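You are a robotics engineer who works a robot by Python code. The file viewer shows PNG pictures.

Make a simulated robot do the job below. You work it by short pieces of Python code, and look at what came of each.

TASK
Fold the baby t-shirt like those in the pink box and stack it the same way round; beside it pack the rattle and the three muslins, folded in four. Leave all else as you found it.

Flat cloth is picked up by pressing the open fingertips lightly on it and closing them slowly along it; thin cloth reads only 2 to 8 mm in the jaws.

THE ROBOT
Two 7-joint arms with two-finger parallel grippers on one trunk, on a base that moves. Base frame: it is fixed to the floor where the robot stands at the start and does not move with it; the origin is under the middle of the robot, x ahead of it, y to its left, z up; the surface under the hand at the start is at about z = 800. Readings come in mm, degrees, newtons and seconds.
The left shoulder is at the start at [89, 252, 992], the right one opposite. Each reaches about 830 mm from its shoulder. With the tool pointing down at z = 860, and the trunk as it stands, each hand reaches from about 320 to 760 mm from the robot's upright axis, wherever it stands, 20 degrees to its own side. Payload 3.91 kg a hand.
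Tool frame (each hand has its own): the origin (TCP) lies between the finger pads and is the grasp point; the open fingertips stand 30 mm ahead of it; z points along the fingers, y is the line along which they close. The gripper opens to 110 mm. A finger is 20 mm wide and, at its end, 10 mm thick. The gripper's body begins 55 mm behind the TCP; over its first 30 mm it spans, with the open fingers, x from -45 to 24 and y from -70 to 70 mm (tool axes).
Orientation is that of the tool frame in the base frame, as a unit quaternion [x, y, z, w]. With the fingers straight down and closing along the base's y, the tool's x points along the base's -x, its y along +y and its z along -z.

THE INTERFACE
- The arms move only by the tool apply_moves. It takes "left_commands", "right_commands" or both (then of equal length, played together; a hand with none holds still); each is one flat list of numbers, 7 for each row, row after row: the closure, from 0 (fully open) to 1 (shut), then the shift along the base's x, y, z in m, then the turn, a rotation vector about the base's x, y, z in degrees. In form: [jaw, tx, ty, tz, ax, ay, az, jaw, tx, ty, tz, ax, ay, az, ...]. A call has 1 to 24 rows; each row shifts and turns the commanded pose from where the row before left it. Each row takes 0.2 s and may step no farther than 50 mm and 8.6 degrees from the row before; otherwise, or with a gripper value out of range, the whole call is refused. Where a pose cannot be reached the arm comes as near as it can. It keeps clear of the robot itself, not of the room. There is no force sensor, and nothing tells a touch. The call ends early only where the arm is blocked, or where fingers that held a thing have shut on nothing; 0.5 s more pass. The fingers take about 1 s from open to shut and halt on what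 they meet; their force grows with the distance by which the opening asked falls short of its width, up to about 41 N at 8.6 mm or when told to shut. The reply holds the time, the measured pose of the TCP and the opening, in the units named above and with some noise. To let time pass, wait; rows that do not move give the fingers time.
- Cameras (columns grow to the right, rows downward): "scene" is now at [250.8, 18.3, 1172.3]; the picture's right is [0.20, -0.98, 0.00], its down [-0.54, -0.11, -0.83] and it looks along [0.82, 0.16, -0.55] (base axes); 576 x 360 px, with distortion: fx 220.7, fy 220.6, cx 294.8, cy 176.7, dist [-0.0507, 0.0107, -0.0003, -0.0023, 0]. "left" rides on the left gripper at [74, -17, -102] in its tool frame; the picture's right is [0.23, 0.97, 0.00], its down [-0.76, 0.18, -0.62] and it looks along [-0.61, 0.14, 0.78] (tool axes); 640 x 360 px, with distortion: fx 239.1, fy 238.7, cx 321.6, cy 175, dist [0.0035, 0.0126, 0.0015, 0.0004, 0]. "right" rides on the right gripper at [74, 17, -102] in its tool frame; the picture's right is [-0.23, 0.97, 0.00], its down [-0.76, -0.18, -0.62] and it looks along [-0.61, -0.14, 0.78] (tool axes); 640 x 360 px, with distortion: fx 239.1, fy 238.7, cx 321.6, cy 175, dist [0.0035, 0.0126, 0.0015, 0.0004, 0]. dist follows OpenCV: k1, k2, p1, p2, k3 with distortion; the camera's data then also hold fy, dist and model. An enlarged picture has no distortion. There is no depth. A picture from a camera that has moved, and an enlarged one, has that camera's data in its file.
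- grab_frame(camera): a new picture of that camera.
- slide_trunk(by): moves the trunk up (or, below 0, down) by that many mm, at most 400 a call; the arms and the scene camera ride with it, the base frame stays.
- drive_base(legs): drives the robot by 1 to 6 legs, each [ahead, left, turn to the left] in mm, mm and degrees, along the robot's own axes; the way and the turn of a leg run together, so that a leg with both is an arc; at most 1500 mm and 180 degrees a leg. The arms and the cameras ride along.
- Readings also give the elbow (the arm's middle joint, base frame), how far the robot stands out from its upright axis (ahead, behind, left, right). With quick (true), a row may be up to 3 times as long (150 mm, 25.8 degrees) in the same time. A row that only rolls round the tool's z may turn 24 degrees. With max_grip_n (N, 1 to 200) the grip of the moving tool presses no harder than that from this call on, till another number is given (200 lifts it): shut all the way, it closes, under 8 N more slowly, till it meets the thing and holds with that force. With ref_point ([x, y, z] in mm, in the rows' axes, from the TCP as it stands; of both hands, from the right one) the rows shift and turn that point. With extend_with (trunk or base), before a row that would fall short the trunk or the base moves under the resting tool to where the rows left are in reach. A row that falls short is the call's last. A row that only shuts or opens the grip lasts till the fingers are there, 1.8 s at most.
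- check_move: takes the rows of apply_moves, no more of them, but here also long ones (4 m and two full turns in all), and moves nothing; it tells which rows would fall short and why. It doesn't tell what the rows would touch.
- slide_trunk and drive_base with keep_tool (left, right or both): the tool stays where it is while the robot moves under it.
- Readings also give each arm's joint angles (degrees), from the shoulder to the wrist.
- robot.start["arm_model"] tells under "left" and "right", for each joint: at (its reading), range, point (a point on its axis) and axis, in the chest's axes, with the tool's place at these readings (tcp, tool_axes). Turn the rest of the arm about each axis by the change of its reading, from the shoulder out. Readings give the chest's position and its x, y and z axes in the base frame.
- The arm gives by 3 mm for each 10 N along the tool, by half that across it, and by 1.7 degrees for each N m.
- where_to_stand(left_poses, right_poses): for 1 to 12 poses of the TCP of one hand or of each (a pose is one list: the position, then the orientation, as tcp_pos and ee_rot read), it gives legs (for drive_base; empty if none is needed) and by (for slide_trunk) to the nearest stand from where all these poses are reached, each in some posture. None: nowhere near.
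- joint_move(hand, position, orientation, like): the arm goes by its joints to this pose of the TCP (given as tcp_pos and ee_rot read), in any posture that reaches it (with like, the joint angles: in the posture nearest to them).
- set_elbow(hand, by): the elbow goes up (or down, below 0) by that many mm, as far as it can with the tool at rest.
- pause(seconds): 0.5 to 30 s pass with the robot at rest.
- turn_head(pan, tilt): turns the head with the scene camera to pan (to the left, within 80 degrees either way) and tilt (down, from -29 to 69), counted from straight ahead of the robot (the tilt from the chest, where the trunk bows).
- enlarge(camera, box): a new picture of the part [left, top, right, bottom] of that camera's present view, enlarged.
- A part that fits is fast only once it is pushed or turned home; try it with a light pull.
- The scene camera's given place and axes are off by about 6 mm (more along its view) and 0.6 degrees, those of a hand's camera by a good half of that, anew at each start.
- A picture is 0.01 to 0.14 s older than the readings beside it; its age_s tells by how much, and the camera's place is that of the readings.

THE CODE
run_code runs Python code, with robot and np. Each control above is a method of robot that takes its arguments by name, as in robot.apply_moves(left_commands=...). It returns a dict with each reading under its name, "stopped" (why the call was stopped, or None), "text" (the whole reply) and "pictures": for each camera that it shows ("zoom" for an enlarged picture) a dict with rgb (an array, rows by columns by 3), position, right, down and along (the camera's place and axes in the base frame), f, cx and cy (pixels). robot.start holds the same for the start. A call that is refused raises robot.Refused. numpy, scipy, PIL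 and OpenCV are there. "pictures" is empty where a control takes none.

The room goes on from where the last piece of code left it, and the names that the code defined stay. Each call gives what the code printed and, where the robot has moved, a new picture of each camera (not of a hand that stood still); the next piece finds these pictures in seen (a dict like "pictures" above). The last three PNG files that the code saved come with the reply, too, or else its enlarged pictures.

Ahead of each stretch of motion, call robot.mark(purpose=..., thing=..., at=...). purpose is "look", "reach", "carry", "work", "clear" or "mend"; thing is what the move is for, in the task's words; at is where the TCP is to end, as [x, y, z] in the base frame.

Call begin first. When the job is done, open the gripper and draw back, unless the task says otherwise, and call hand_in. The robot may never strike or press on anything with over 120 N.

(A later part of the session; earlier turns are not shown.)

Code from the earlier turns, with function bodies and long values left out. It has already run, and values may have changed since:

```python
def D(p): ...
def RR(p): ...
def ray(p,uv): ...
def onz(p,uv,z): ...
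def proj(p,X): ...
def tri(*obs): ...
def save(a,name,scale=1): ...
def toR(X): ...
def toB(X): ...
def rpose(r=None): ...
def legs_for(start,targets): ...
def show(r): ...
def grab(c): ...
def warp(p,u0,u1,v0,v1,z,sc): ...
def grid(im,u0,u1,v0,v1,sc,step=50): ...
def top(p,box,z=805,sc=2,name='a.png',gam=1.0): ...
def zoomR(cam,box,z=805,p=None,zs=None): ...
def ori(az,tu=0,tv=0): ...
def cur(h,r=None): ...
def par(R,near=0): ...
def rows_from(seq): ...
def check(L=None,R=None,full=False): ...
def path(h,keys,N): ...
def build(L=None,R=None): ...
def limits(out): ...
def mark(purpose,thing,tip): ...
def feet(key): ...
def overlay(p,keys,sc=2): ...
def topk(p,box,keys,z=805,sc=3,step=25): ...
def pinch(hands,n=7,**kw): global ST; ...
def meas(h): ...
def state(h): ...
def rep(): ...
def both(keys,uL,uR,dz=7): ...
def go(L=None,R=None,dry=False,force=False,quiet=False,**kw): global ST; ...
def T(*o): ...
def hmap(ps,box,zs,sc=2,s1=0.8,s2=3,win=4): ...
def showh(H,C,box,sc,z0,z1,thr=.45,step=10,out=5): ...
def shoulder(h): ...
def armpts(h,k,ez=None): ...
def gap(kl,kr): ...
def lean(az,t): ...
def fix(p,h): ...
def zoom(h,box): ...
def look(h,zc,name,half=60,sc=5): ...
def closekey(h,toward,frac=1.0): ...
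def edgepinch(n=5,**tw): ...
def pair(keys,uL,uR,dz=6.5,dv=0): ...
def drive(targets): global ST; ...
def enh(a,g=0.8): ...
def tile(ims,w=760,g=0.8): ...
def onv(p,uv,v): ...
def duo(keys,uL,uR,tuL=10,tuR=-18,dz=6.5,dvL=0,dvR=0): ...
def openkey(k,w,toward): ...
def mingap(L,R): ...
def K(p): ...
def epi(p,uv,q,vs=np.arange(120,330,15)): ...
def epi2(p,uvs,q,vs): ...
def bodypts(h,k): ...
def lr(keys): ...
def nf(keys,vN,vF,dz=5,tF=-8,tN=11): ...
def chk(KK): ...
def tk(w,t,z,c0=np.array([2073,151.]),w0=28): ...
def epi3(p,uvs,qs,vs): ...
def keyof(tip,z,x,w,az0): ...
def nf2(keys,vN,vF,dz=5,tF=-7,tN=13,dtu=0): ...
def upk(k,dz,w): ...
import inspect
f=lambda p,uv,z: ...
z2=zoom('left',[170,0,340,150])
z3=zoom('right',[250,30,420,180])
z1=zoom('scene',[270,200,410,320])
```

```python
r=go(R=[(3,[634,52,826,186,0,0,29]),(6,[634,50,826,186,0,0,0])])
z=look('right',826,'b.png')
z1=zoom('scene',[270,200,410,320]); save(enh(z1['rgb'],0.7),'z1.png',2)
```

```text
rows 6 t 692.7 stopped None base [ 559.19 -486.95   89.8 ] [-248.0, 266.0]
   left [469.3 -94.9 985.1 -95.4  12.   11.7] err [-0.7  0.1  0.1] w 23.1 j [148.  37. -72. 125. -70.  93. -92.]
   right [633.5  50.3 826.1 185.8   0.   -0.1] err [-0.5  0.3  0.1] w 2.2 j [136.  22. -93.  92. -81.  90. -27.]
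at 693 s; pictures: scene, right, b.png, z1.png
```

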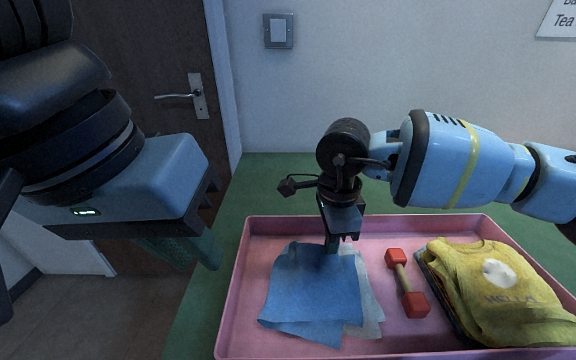

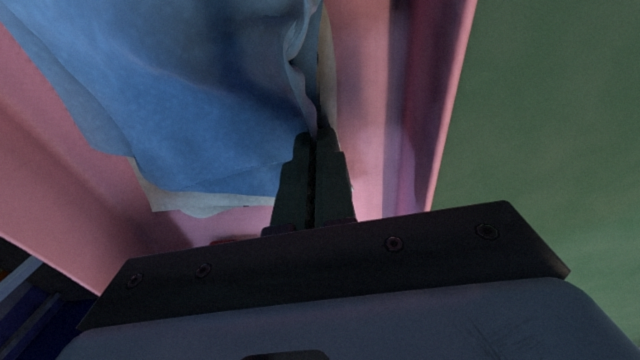

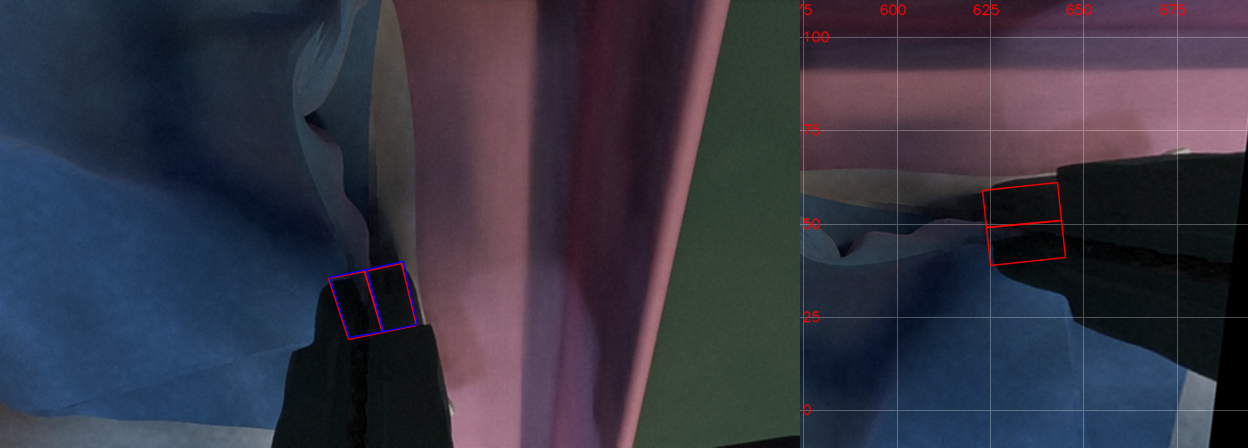

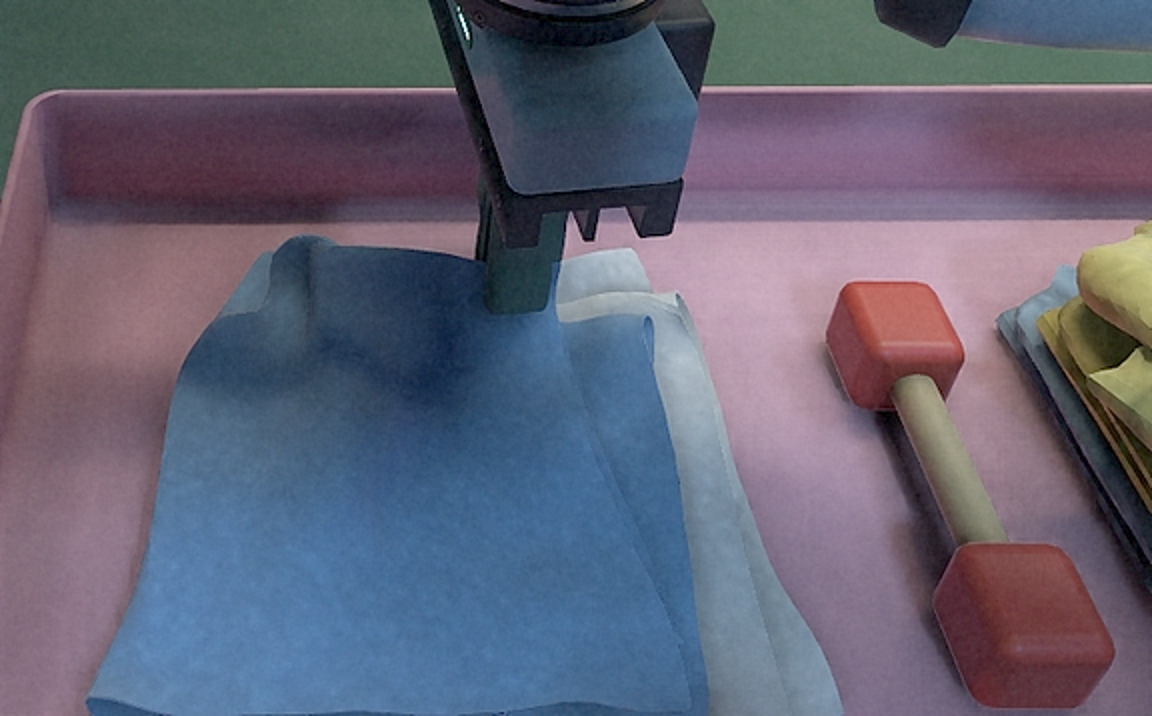

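```python
mark('work','three muslins',[660,30,833])
r=go(R=[(2,[639,48,837,185,0,0,0]),(6,[660,31,836,175,0,0,0])])
z=look('right',826,'b.png')
z1=zoom('scene',[240,210,440,355]); save(enh(z1['rgb'],0.7),'z1.png',2)
top(z1,(480,780,-140,110),z=822,sc=3,name='a.png',gam=0.8);
```

```text
rows 6 t 694.2 stopped None base [ 559.19 -486.95   89.8 ] [-248.0, 266.0]
   left [469.3 -95.  985.4 -95.4  12.   11.7] err [-0.7 -0.   0.4] w 23.1 j [148.  37. -72. 124. -69.  93. -92.]
   right [659.6  31.4 836.  175.   -0.2   0.1] err [-0.4  0.4  0. ] w 2.2 j [138.  28. -94.  99. -79.  90. -14.]
at 694 s; pictures: scene, right, b.png, z1.png, a.png
```

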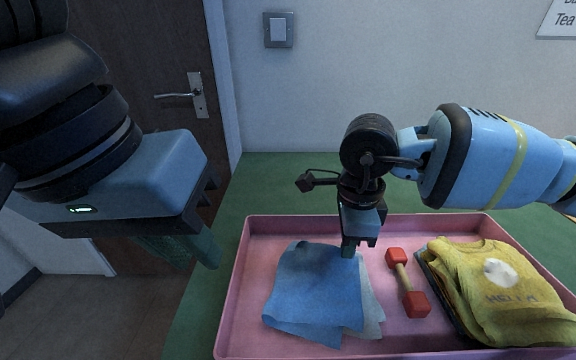

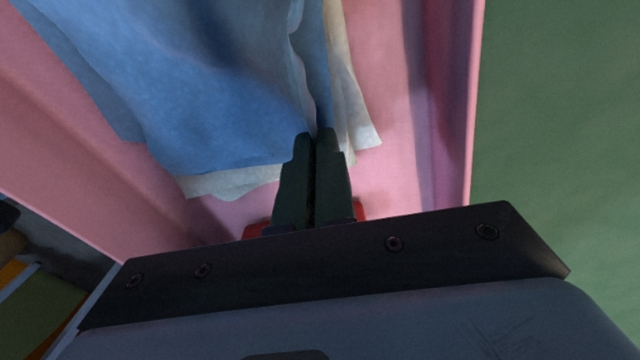

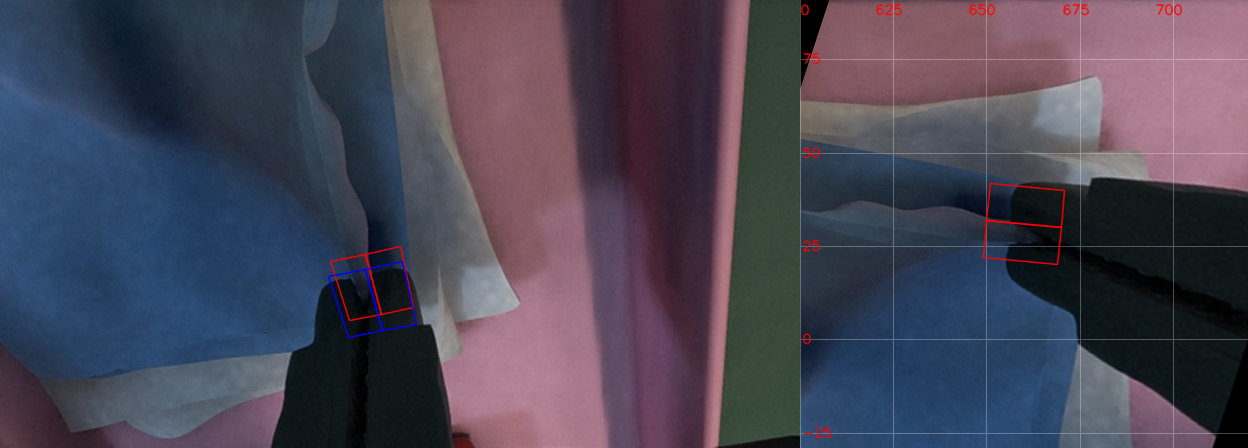

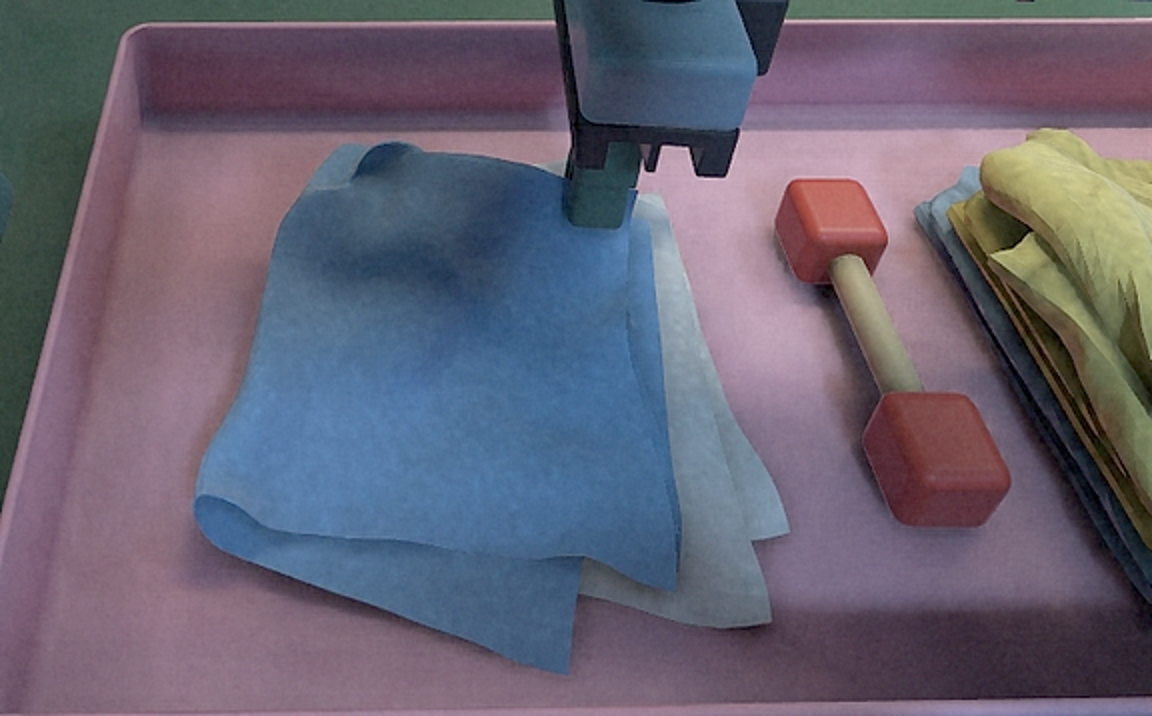

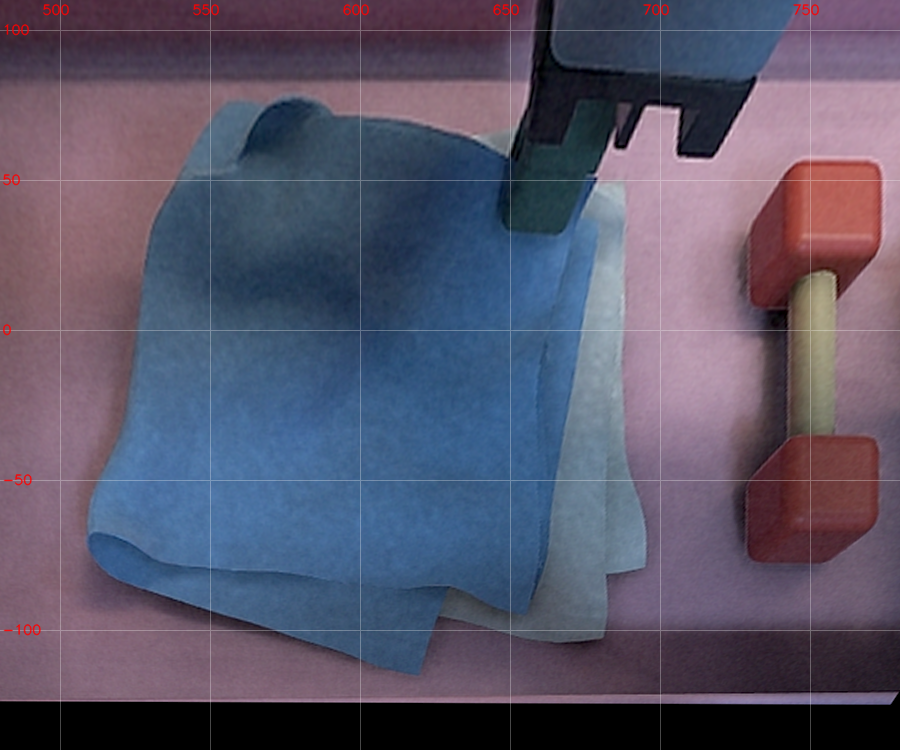

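```python
r=go(R=[(2,[664,36,829,174,0,0,0])],quiet=True)
mark('clear','three muslins',[740,0,1000])
r=go(R=[(2,[664,36,831,174,0,0,22]),(4,[668,36,868,172,0,0,24]),(10,[740,0,1000,140,0,0,30])])
z1=zoom('scene',[240,210,440,355]); save(enh(z1['rgb'],0.7),'z1.png',2)
top(z1,(480,780,-140,110),z=822,sc=3,name='a.png',gam=0.8);
z3=zoom('right',[120,0,400,200]); save(enh(z3['rgb'],0.7),'z3.png',2)
```

```text
rows 10 t 697.8 stopped None base [ 559.19 -486.95   89.8 ] [-248.0, 266.0]
   left [469.2 -95.  985.1 -95.4  12.   11.7] err [-0.8  0.   0.1] w 23.1 j [148.  37. -72. 125. -69.  93. -92.]
   right [739.6  -0.  999.9 139.9  -0.   -0.1] err [-0.4 -0.  -0.1] w 31.0 j [155.  38. -89.  98. -64. 105.  14.]
at 698 s; pictures: scene, right, z1.png, a.png, z3.png
```

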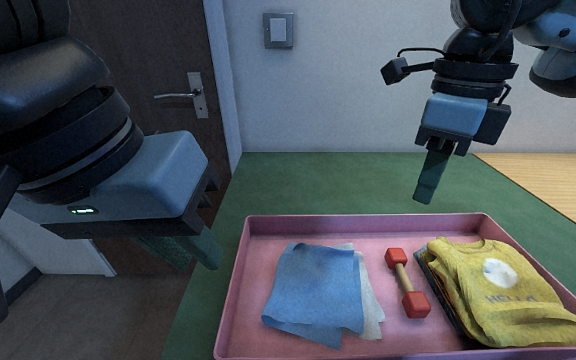

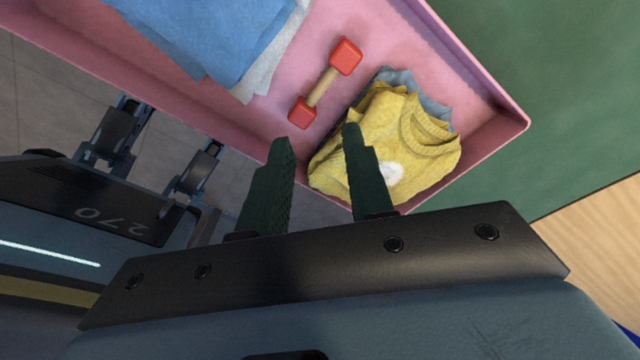

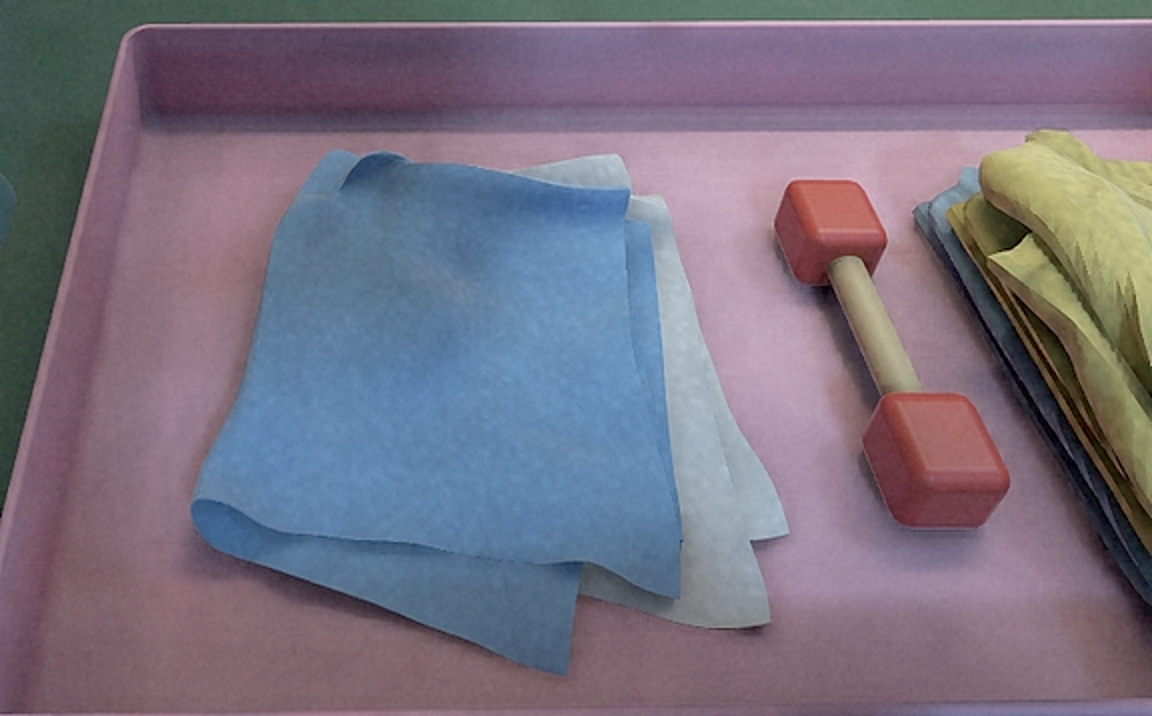

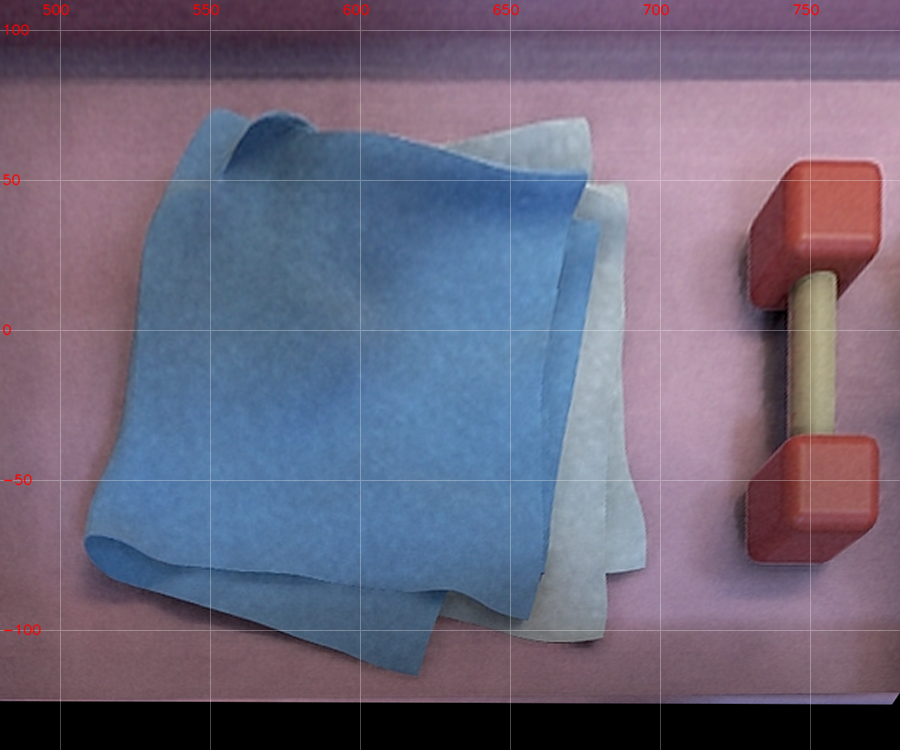

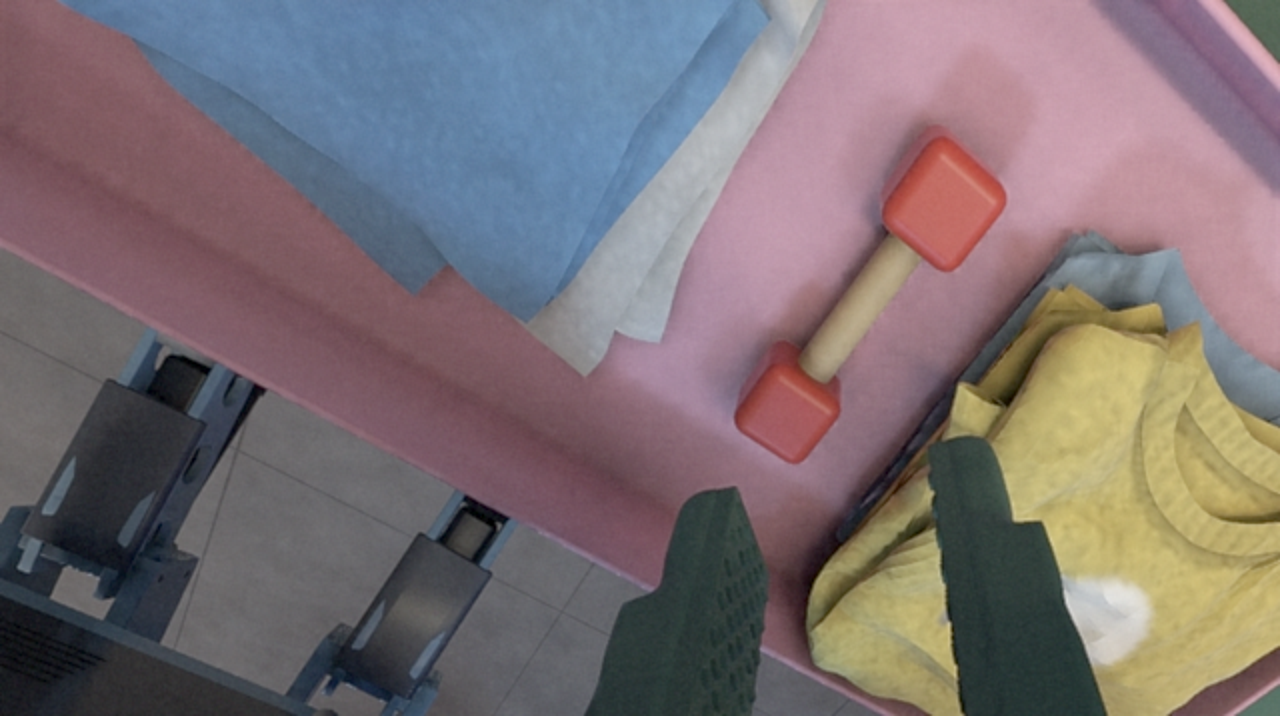

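```python
mark('reach','three muslins',[1900,340,850])
drive([(1610,-490,90),(1780,-358,90)])
print(rpose())
ps=grab('scene')
z1=zoom('scene',[290,165,400,245]); save(enh(z1['rgb'],0.8),'z1.png',2)
```

```text
t 709.3 stopped None base [1768.51 -350.7    90.4 ] [-249.0, 266.0]
   left [1675.4   39.7  985.   -94.5   11.9   11.9] err [0. 0. 0.] w 23.1 j [148.  37. -72. 125. -69.  93. -92.]
   right [1944.2  138.3  999.6  140.7   -0.    -0.1] err [0. 0. 0.] w 31.0 j [155.  38. -89.  98. -64. 105.  14.]
[1768.51 -350.7    90.4 ]
at 709 s; pictures: scene, right, left, z1.png
```

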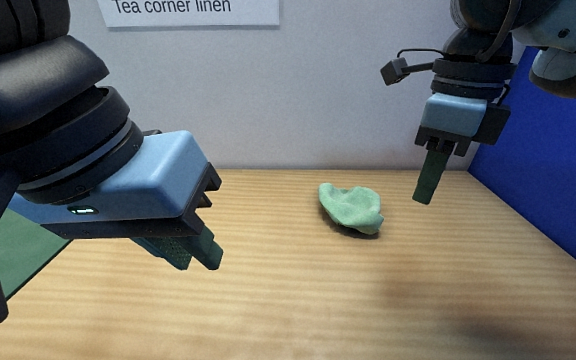

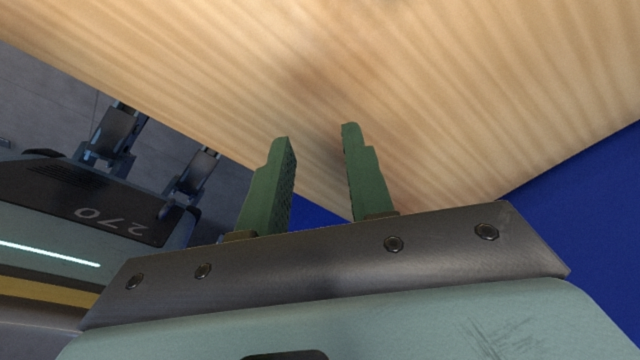

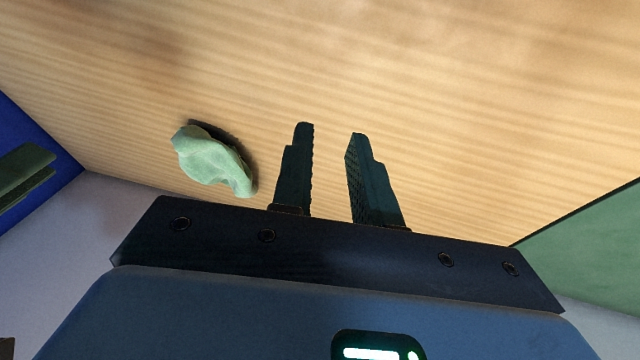

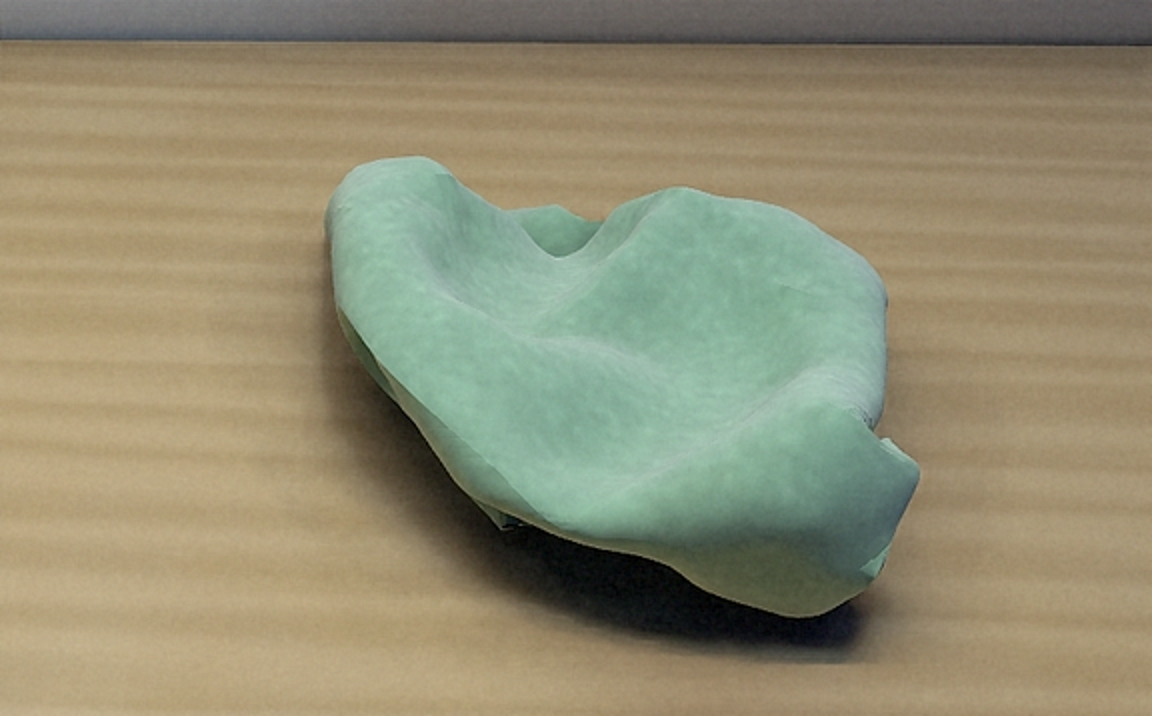

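```python
z2=zoom('left',[150,105,280,210]); save(enh(z2['rgb'],0.7),'z2.png',2)
top(z1,(1780,2020,220,480),z=840,sc=3,name='a.png',gam=0.8);
```

```text
at 709 s; pictures: z2.png, a.png
```

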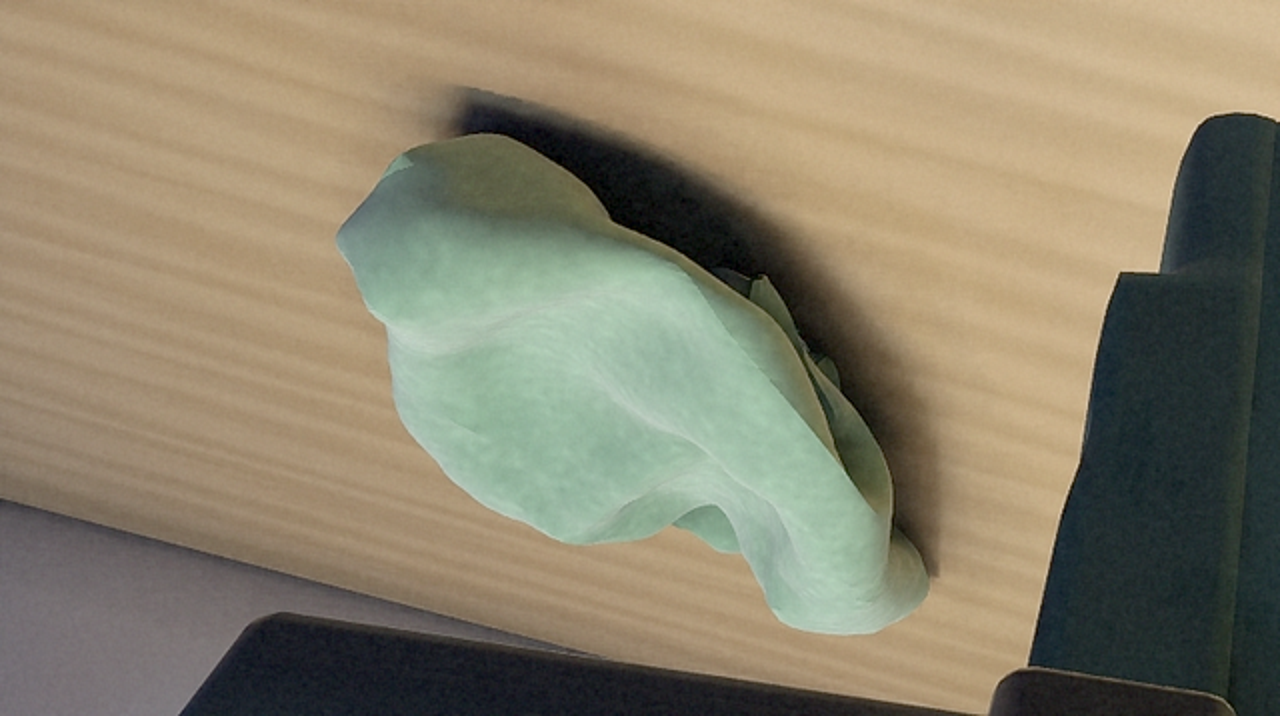

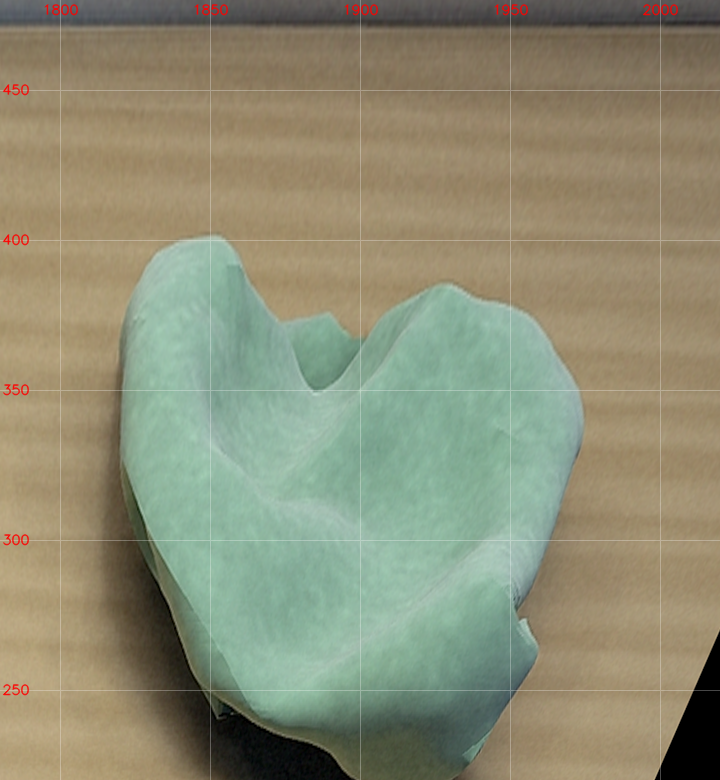

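```python
for nm,a,b in [('right tip',(918,470),(337,238)),('near bottom',(805,616),(490,135)),('facet',(868,570),(403,160)),('far left',(420,158),(810,632)),('far ridge',(680,188),(578,543)),('under',(505,528),(762,277)),('left edge near',(560,525),(680,265)),('valley',(560,257),(712,503)),('right notch',(868,425),(385,322))]:
    print(nm,T((z1,a,2),(z2,b,2)))
```

```text
right tip (array([1951.59,  246.9 ,  852.53]), array([0.9, 0.9]))
near bottom (array([1926.83,  232.09,  818.78]), array([1., 1.]))
facet (array([1936.93,  228.54,  838.  ]), array([0.9, 0.9]))
far left (array([1852.1 ,  394.06,  841.61]), array([2., 2.]))
far ridge (array([1927.79,  379.19,  841.47]), array([1.8, 1.8]))
under (array([1860.37,  264.16,  814.55]), array([1.8, 1.8]))
left edge near (array([1868.12,  243.27,  836.15]), array([1.8, 1.8]))
valley (array([1894.25,  374.65,  817.78]), array([2.8, 2.8]))
right notch (array([1943.48,  265.23,  855.57]), array([3.2, 3.2]))
at 709 s; pictures: none, as the robot has not moved
```

```python
mark('reach','three muslins',[1935,262,835])
r=go(R=[(14,[1945,250,905,35,0,0,45])], L=[(14,[1600,120,1000,-20,10,0,40])])
z3=zoom('right',[150,0,490,190]); save(enh(z3['rgb'],0.8),'z3.png',2)
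```

```text
rows 17 t 713.1 stopped None base [1768.78 -350.54   90.4 ] [-249.0, 266.0]
   left [1599.7  120.1  999.7  -20.1   10.     0. ] err [-0.3  0.1 -0.3] w 38.7 j [151.  42. -82. 102. -62. 100. -44.]
   right [1944.7  250.3  904.8   35.    -0.1    0.2] err [-0.3  0.3 -0.2] w 44.0 j [ 151.   29. -106.   79.  -69.   91.  102.]
at 713 s; pictures: scene, right, left, z3.png
```

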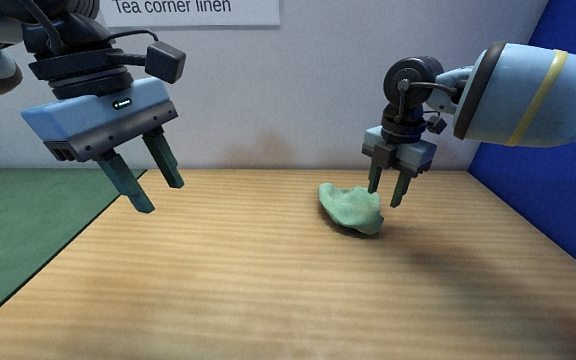

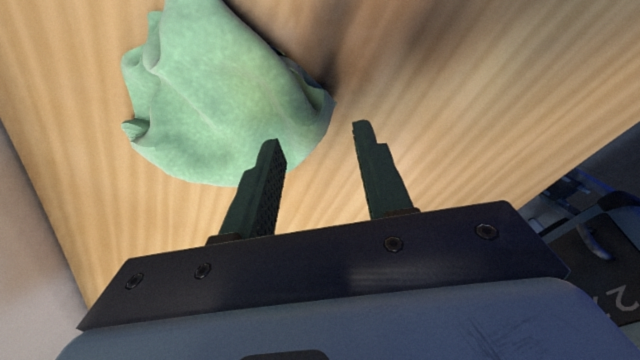

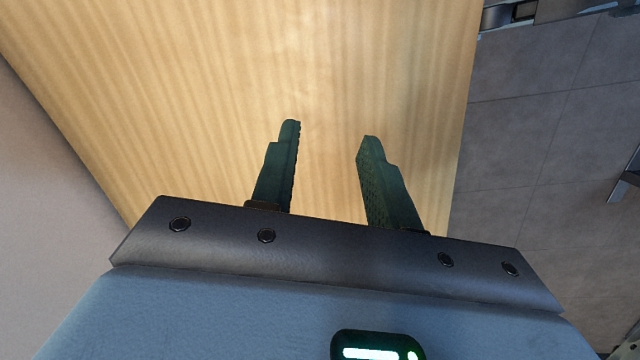

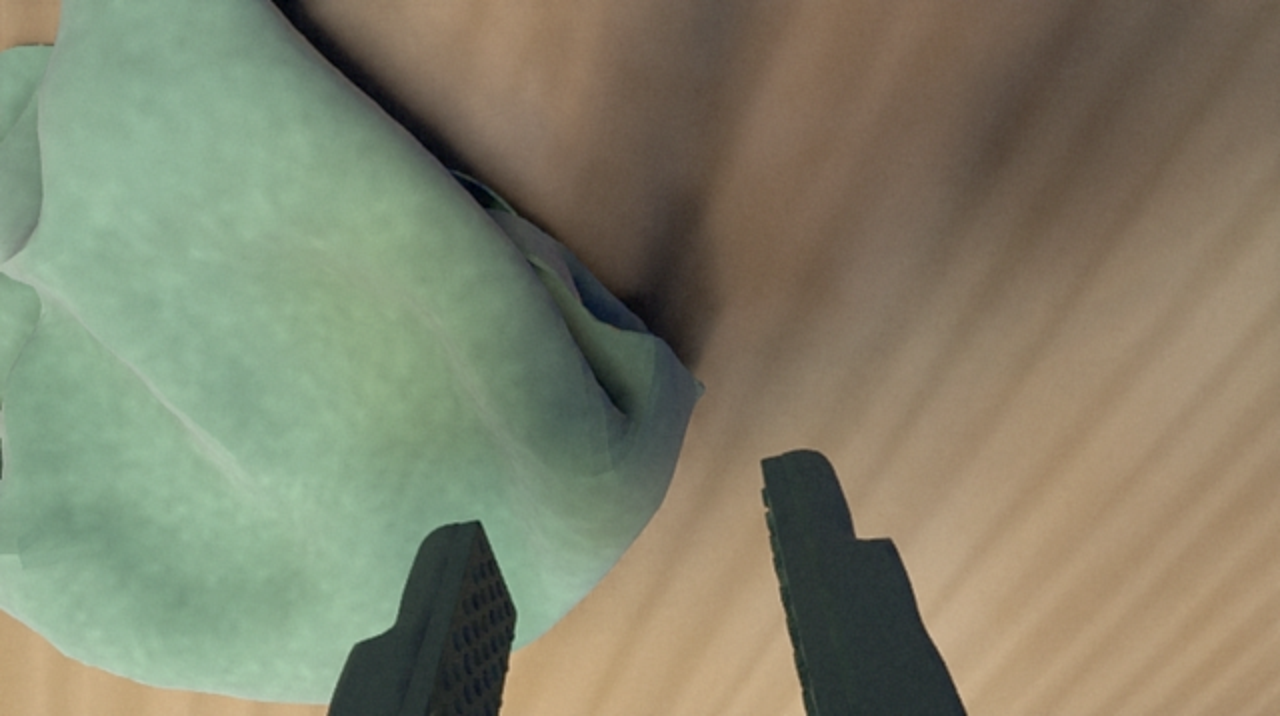

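```python
pr=fix(grab('right'),'right')
z4=zoom('right',[100,0,360,200]); save(enh(z4['rgb'],0.8),'z4.png',2)
im=topk(z4,(1840,2040,200,420),[state('right')],z=840,sc=3.5); save(im,'a.png')
z1=zoom('scene',[330,175,410,245]); save(enh(z1['rgb'],0.8),'z1.png',2)
```

```text
at 713 s; pictures: z4.png, a.png, z1.png
```

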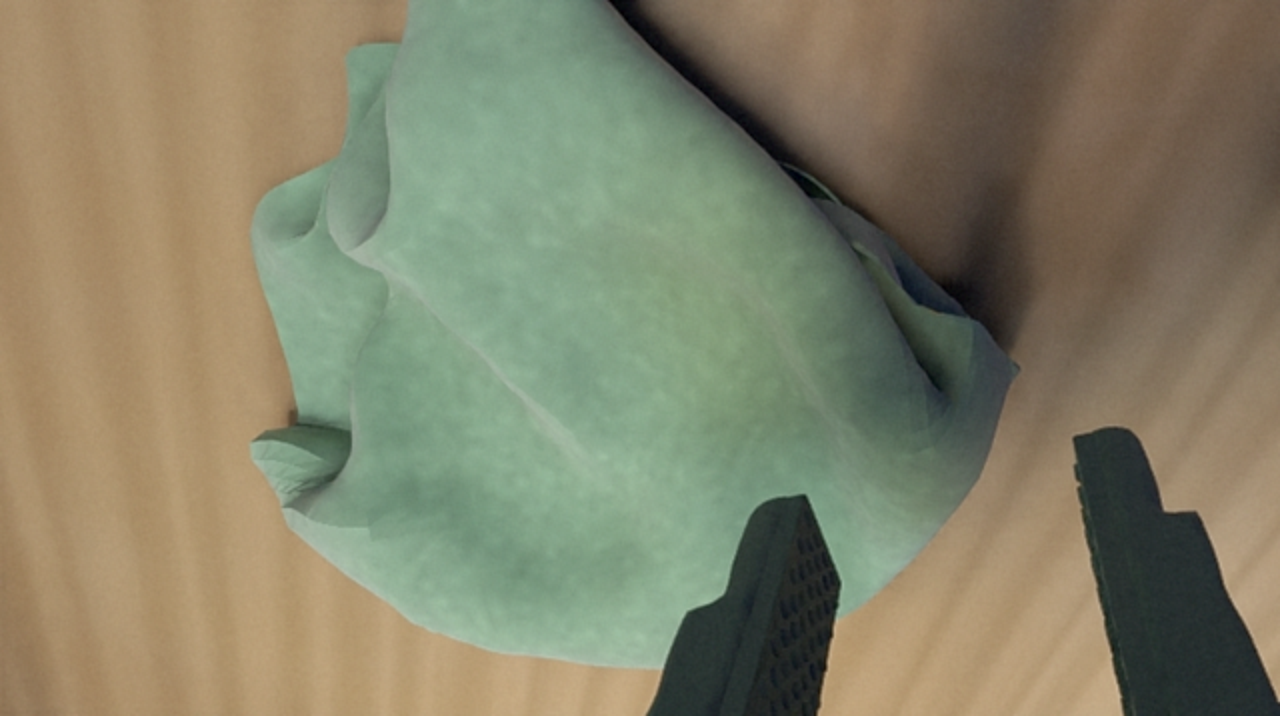

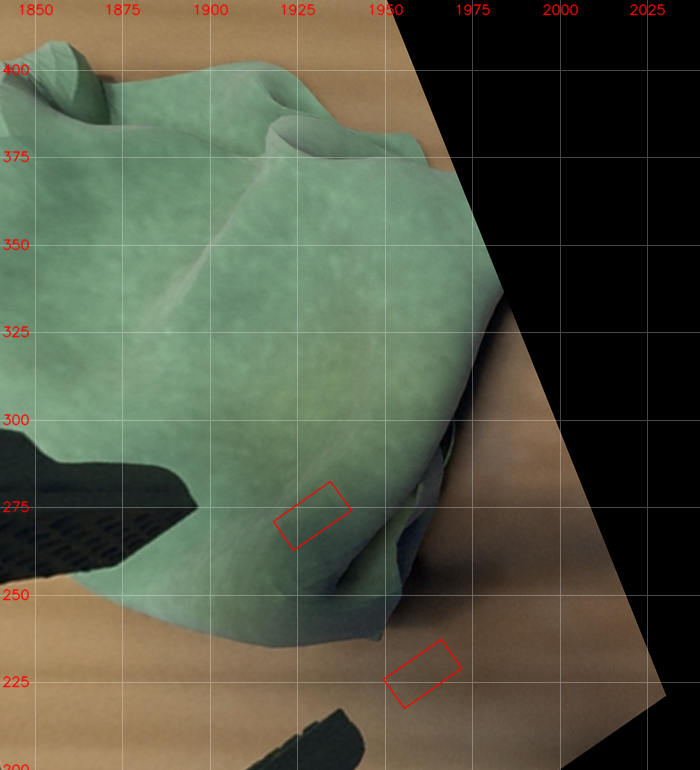

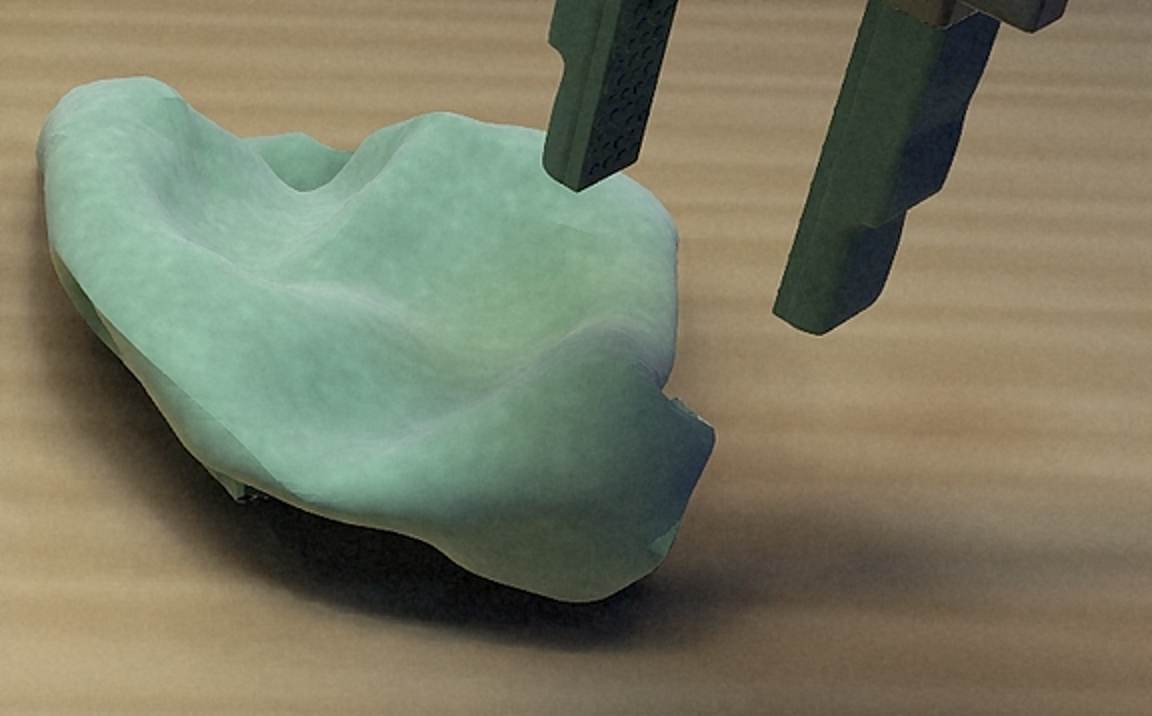

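```python
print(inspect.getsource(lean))
r=go(R=[(4,[1941,256,838,37,0,0,44]),(7,[1941,256,838,37,0,0,0])])
HP=[1770,290,1246,70,-8,48,0]
go(R=[(4,[1930,258,930,37,0,5,0]),(16,HP)],L=[(4,list(state('left'))),(16,[1600,230,985,10,*lean(10,80),40])],dry=True)
```

```text
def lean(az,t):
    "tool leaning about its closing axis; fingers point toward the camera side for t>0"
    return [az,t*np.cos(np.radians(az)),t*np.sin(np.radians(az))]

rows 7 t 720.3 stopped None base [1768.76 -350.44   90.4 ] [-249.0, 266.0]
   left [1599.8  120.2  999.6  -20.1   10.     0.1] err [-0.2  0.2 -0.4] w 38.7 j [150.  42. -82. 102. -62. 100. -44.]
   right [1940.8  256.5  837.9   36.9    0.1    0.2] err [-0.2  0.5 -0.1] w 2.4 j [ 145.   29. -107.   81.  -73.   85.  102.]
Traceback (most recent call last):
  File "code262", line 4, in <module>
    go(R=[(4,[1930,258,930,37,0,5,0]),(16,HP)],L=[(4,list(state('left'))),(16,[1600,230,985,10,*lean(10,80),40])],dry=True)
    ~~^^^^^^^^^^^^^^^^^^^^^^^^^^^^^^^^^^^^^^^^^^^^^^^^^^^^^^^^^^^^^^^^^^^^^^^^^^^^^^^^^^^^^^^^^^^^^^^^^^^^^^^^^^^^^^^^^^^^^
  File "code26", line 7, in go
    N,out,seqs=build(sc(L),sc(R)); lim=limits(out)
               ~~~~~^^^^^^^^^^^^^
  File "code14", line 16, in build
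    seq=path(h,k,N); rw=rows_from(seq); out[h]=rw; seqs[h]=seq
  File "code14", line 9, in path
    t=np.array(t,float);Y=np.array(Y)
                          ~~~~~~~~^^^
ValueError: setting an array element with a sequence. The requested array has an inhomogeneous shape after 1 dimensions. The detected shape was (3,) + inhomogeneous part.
at 720 s; pictures: scene, right
```

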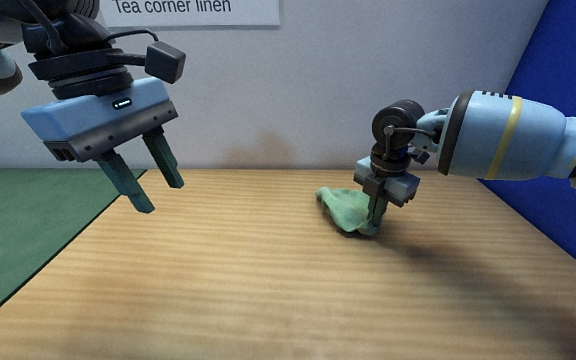

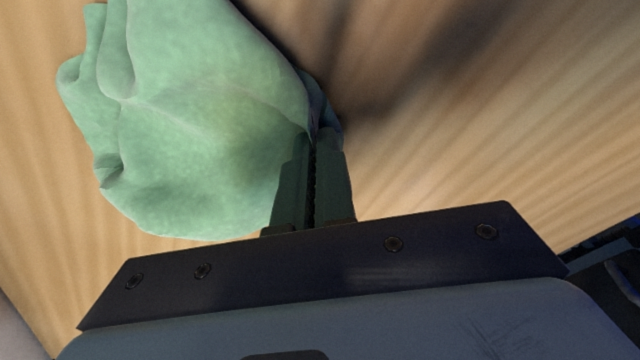

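```python
HP=[1765,290,1246,75,-8,48,0]
KR=[(4,[1930,258,930,37,0,5,0]),(16,HP)]
KL=[(16,[1630,200,990,*lean(30,80),40])]
go(R=KR,L=KL,dry=True); print(mingap(KL,KR))
```

```text
NOT MOVED 16 {'left': (6.2, 6.9), 'right': (35.5, 6.3)} every row is in reach
(222, 'cam', 'body', 10)
at 720 s; pictures: scene
```

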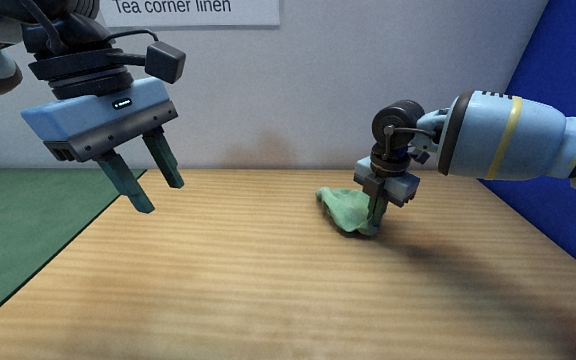

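```python
mark('carry','three muslins',HP)
r=go(R=KR,L=KL)
z1=zoom('scene',[200,10,380,220]); save(enh(z1['rgb'],0.8),'z1.png',2)
```

```text
rows 16 t 724.0 stopped None base [1768.78 -350.54   90.4 ] [-249.0, 266.0]
   left [1630.4  199.8  990.4   29.8   69.3   40.1] err [ 0.4 -0.2  0.4] w 38.7 j [120.  68. -76. 121. -67.  20. -21.]
   right [1764.4  289.5 1245.9   74.8   -7.9   48.3] err [-0.6 -0.5 -0.1] w 2.4 j [ 165.    2.  -74.   52. -103.   91.   67.]
at 725 s; pictures: scene, right, left, z1.png
```

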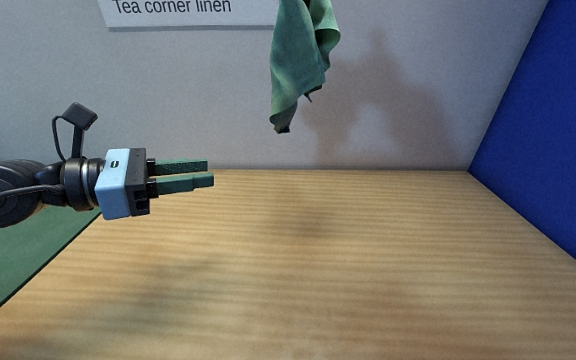

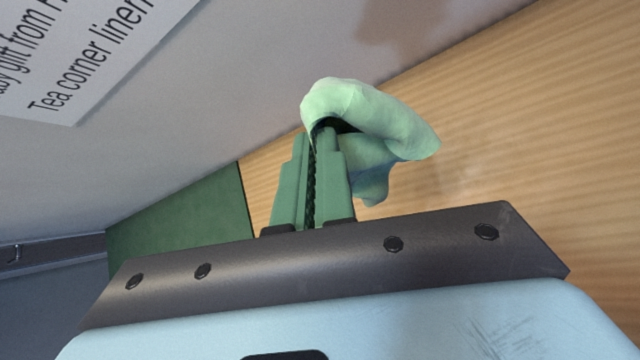

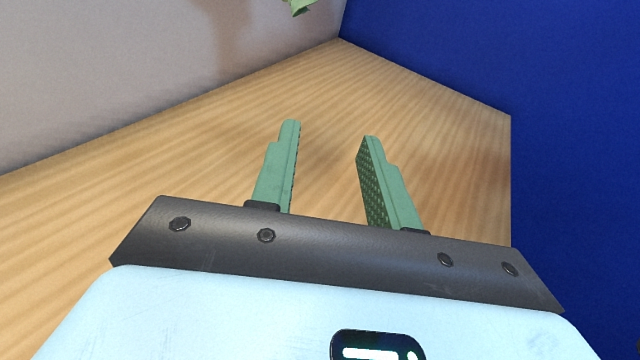

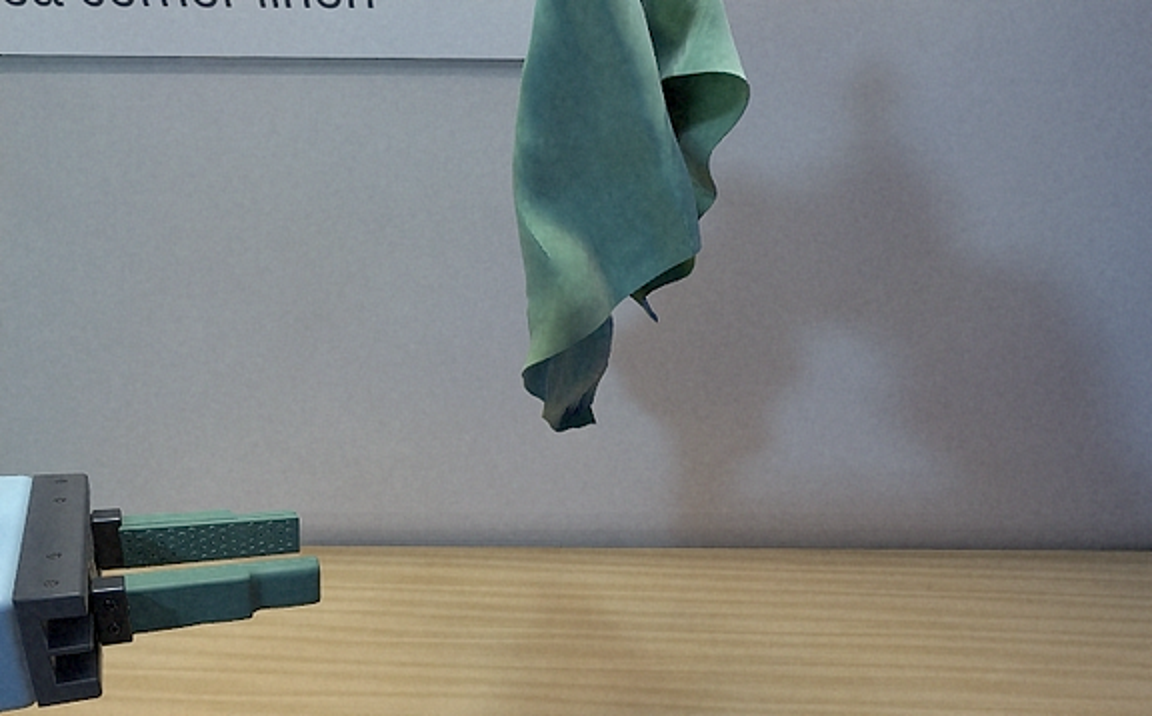

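```python
z1=zoom('scene',[245,75,335,145]); save(enh(z1['rgb'],0.6),'z1.png',2)
z2=zoom('left',[250,0,350,56]); save(enh(z2['rgb'],0.7),'z2.png',2)
z3=zoom('right',[280,60,460,220]); save(enh(z3['rgb'],0.8),'z3.png',2)
```

```text
at 726 s; pictures: z1.png, z2.png, z3.png
```

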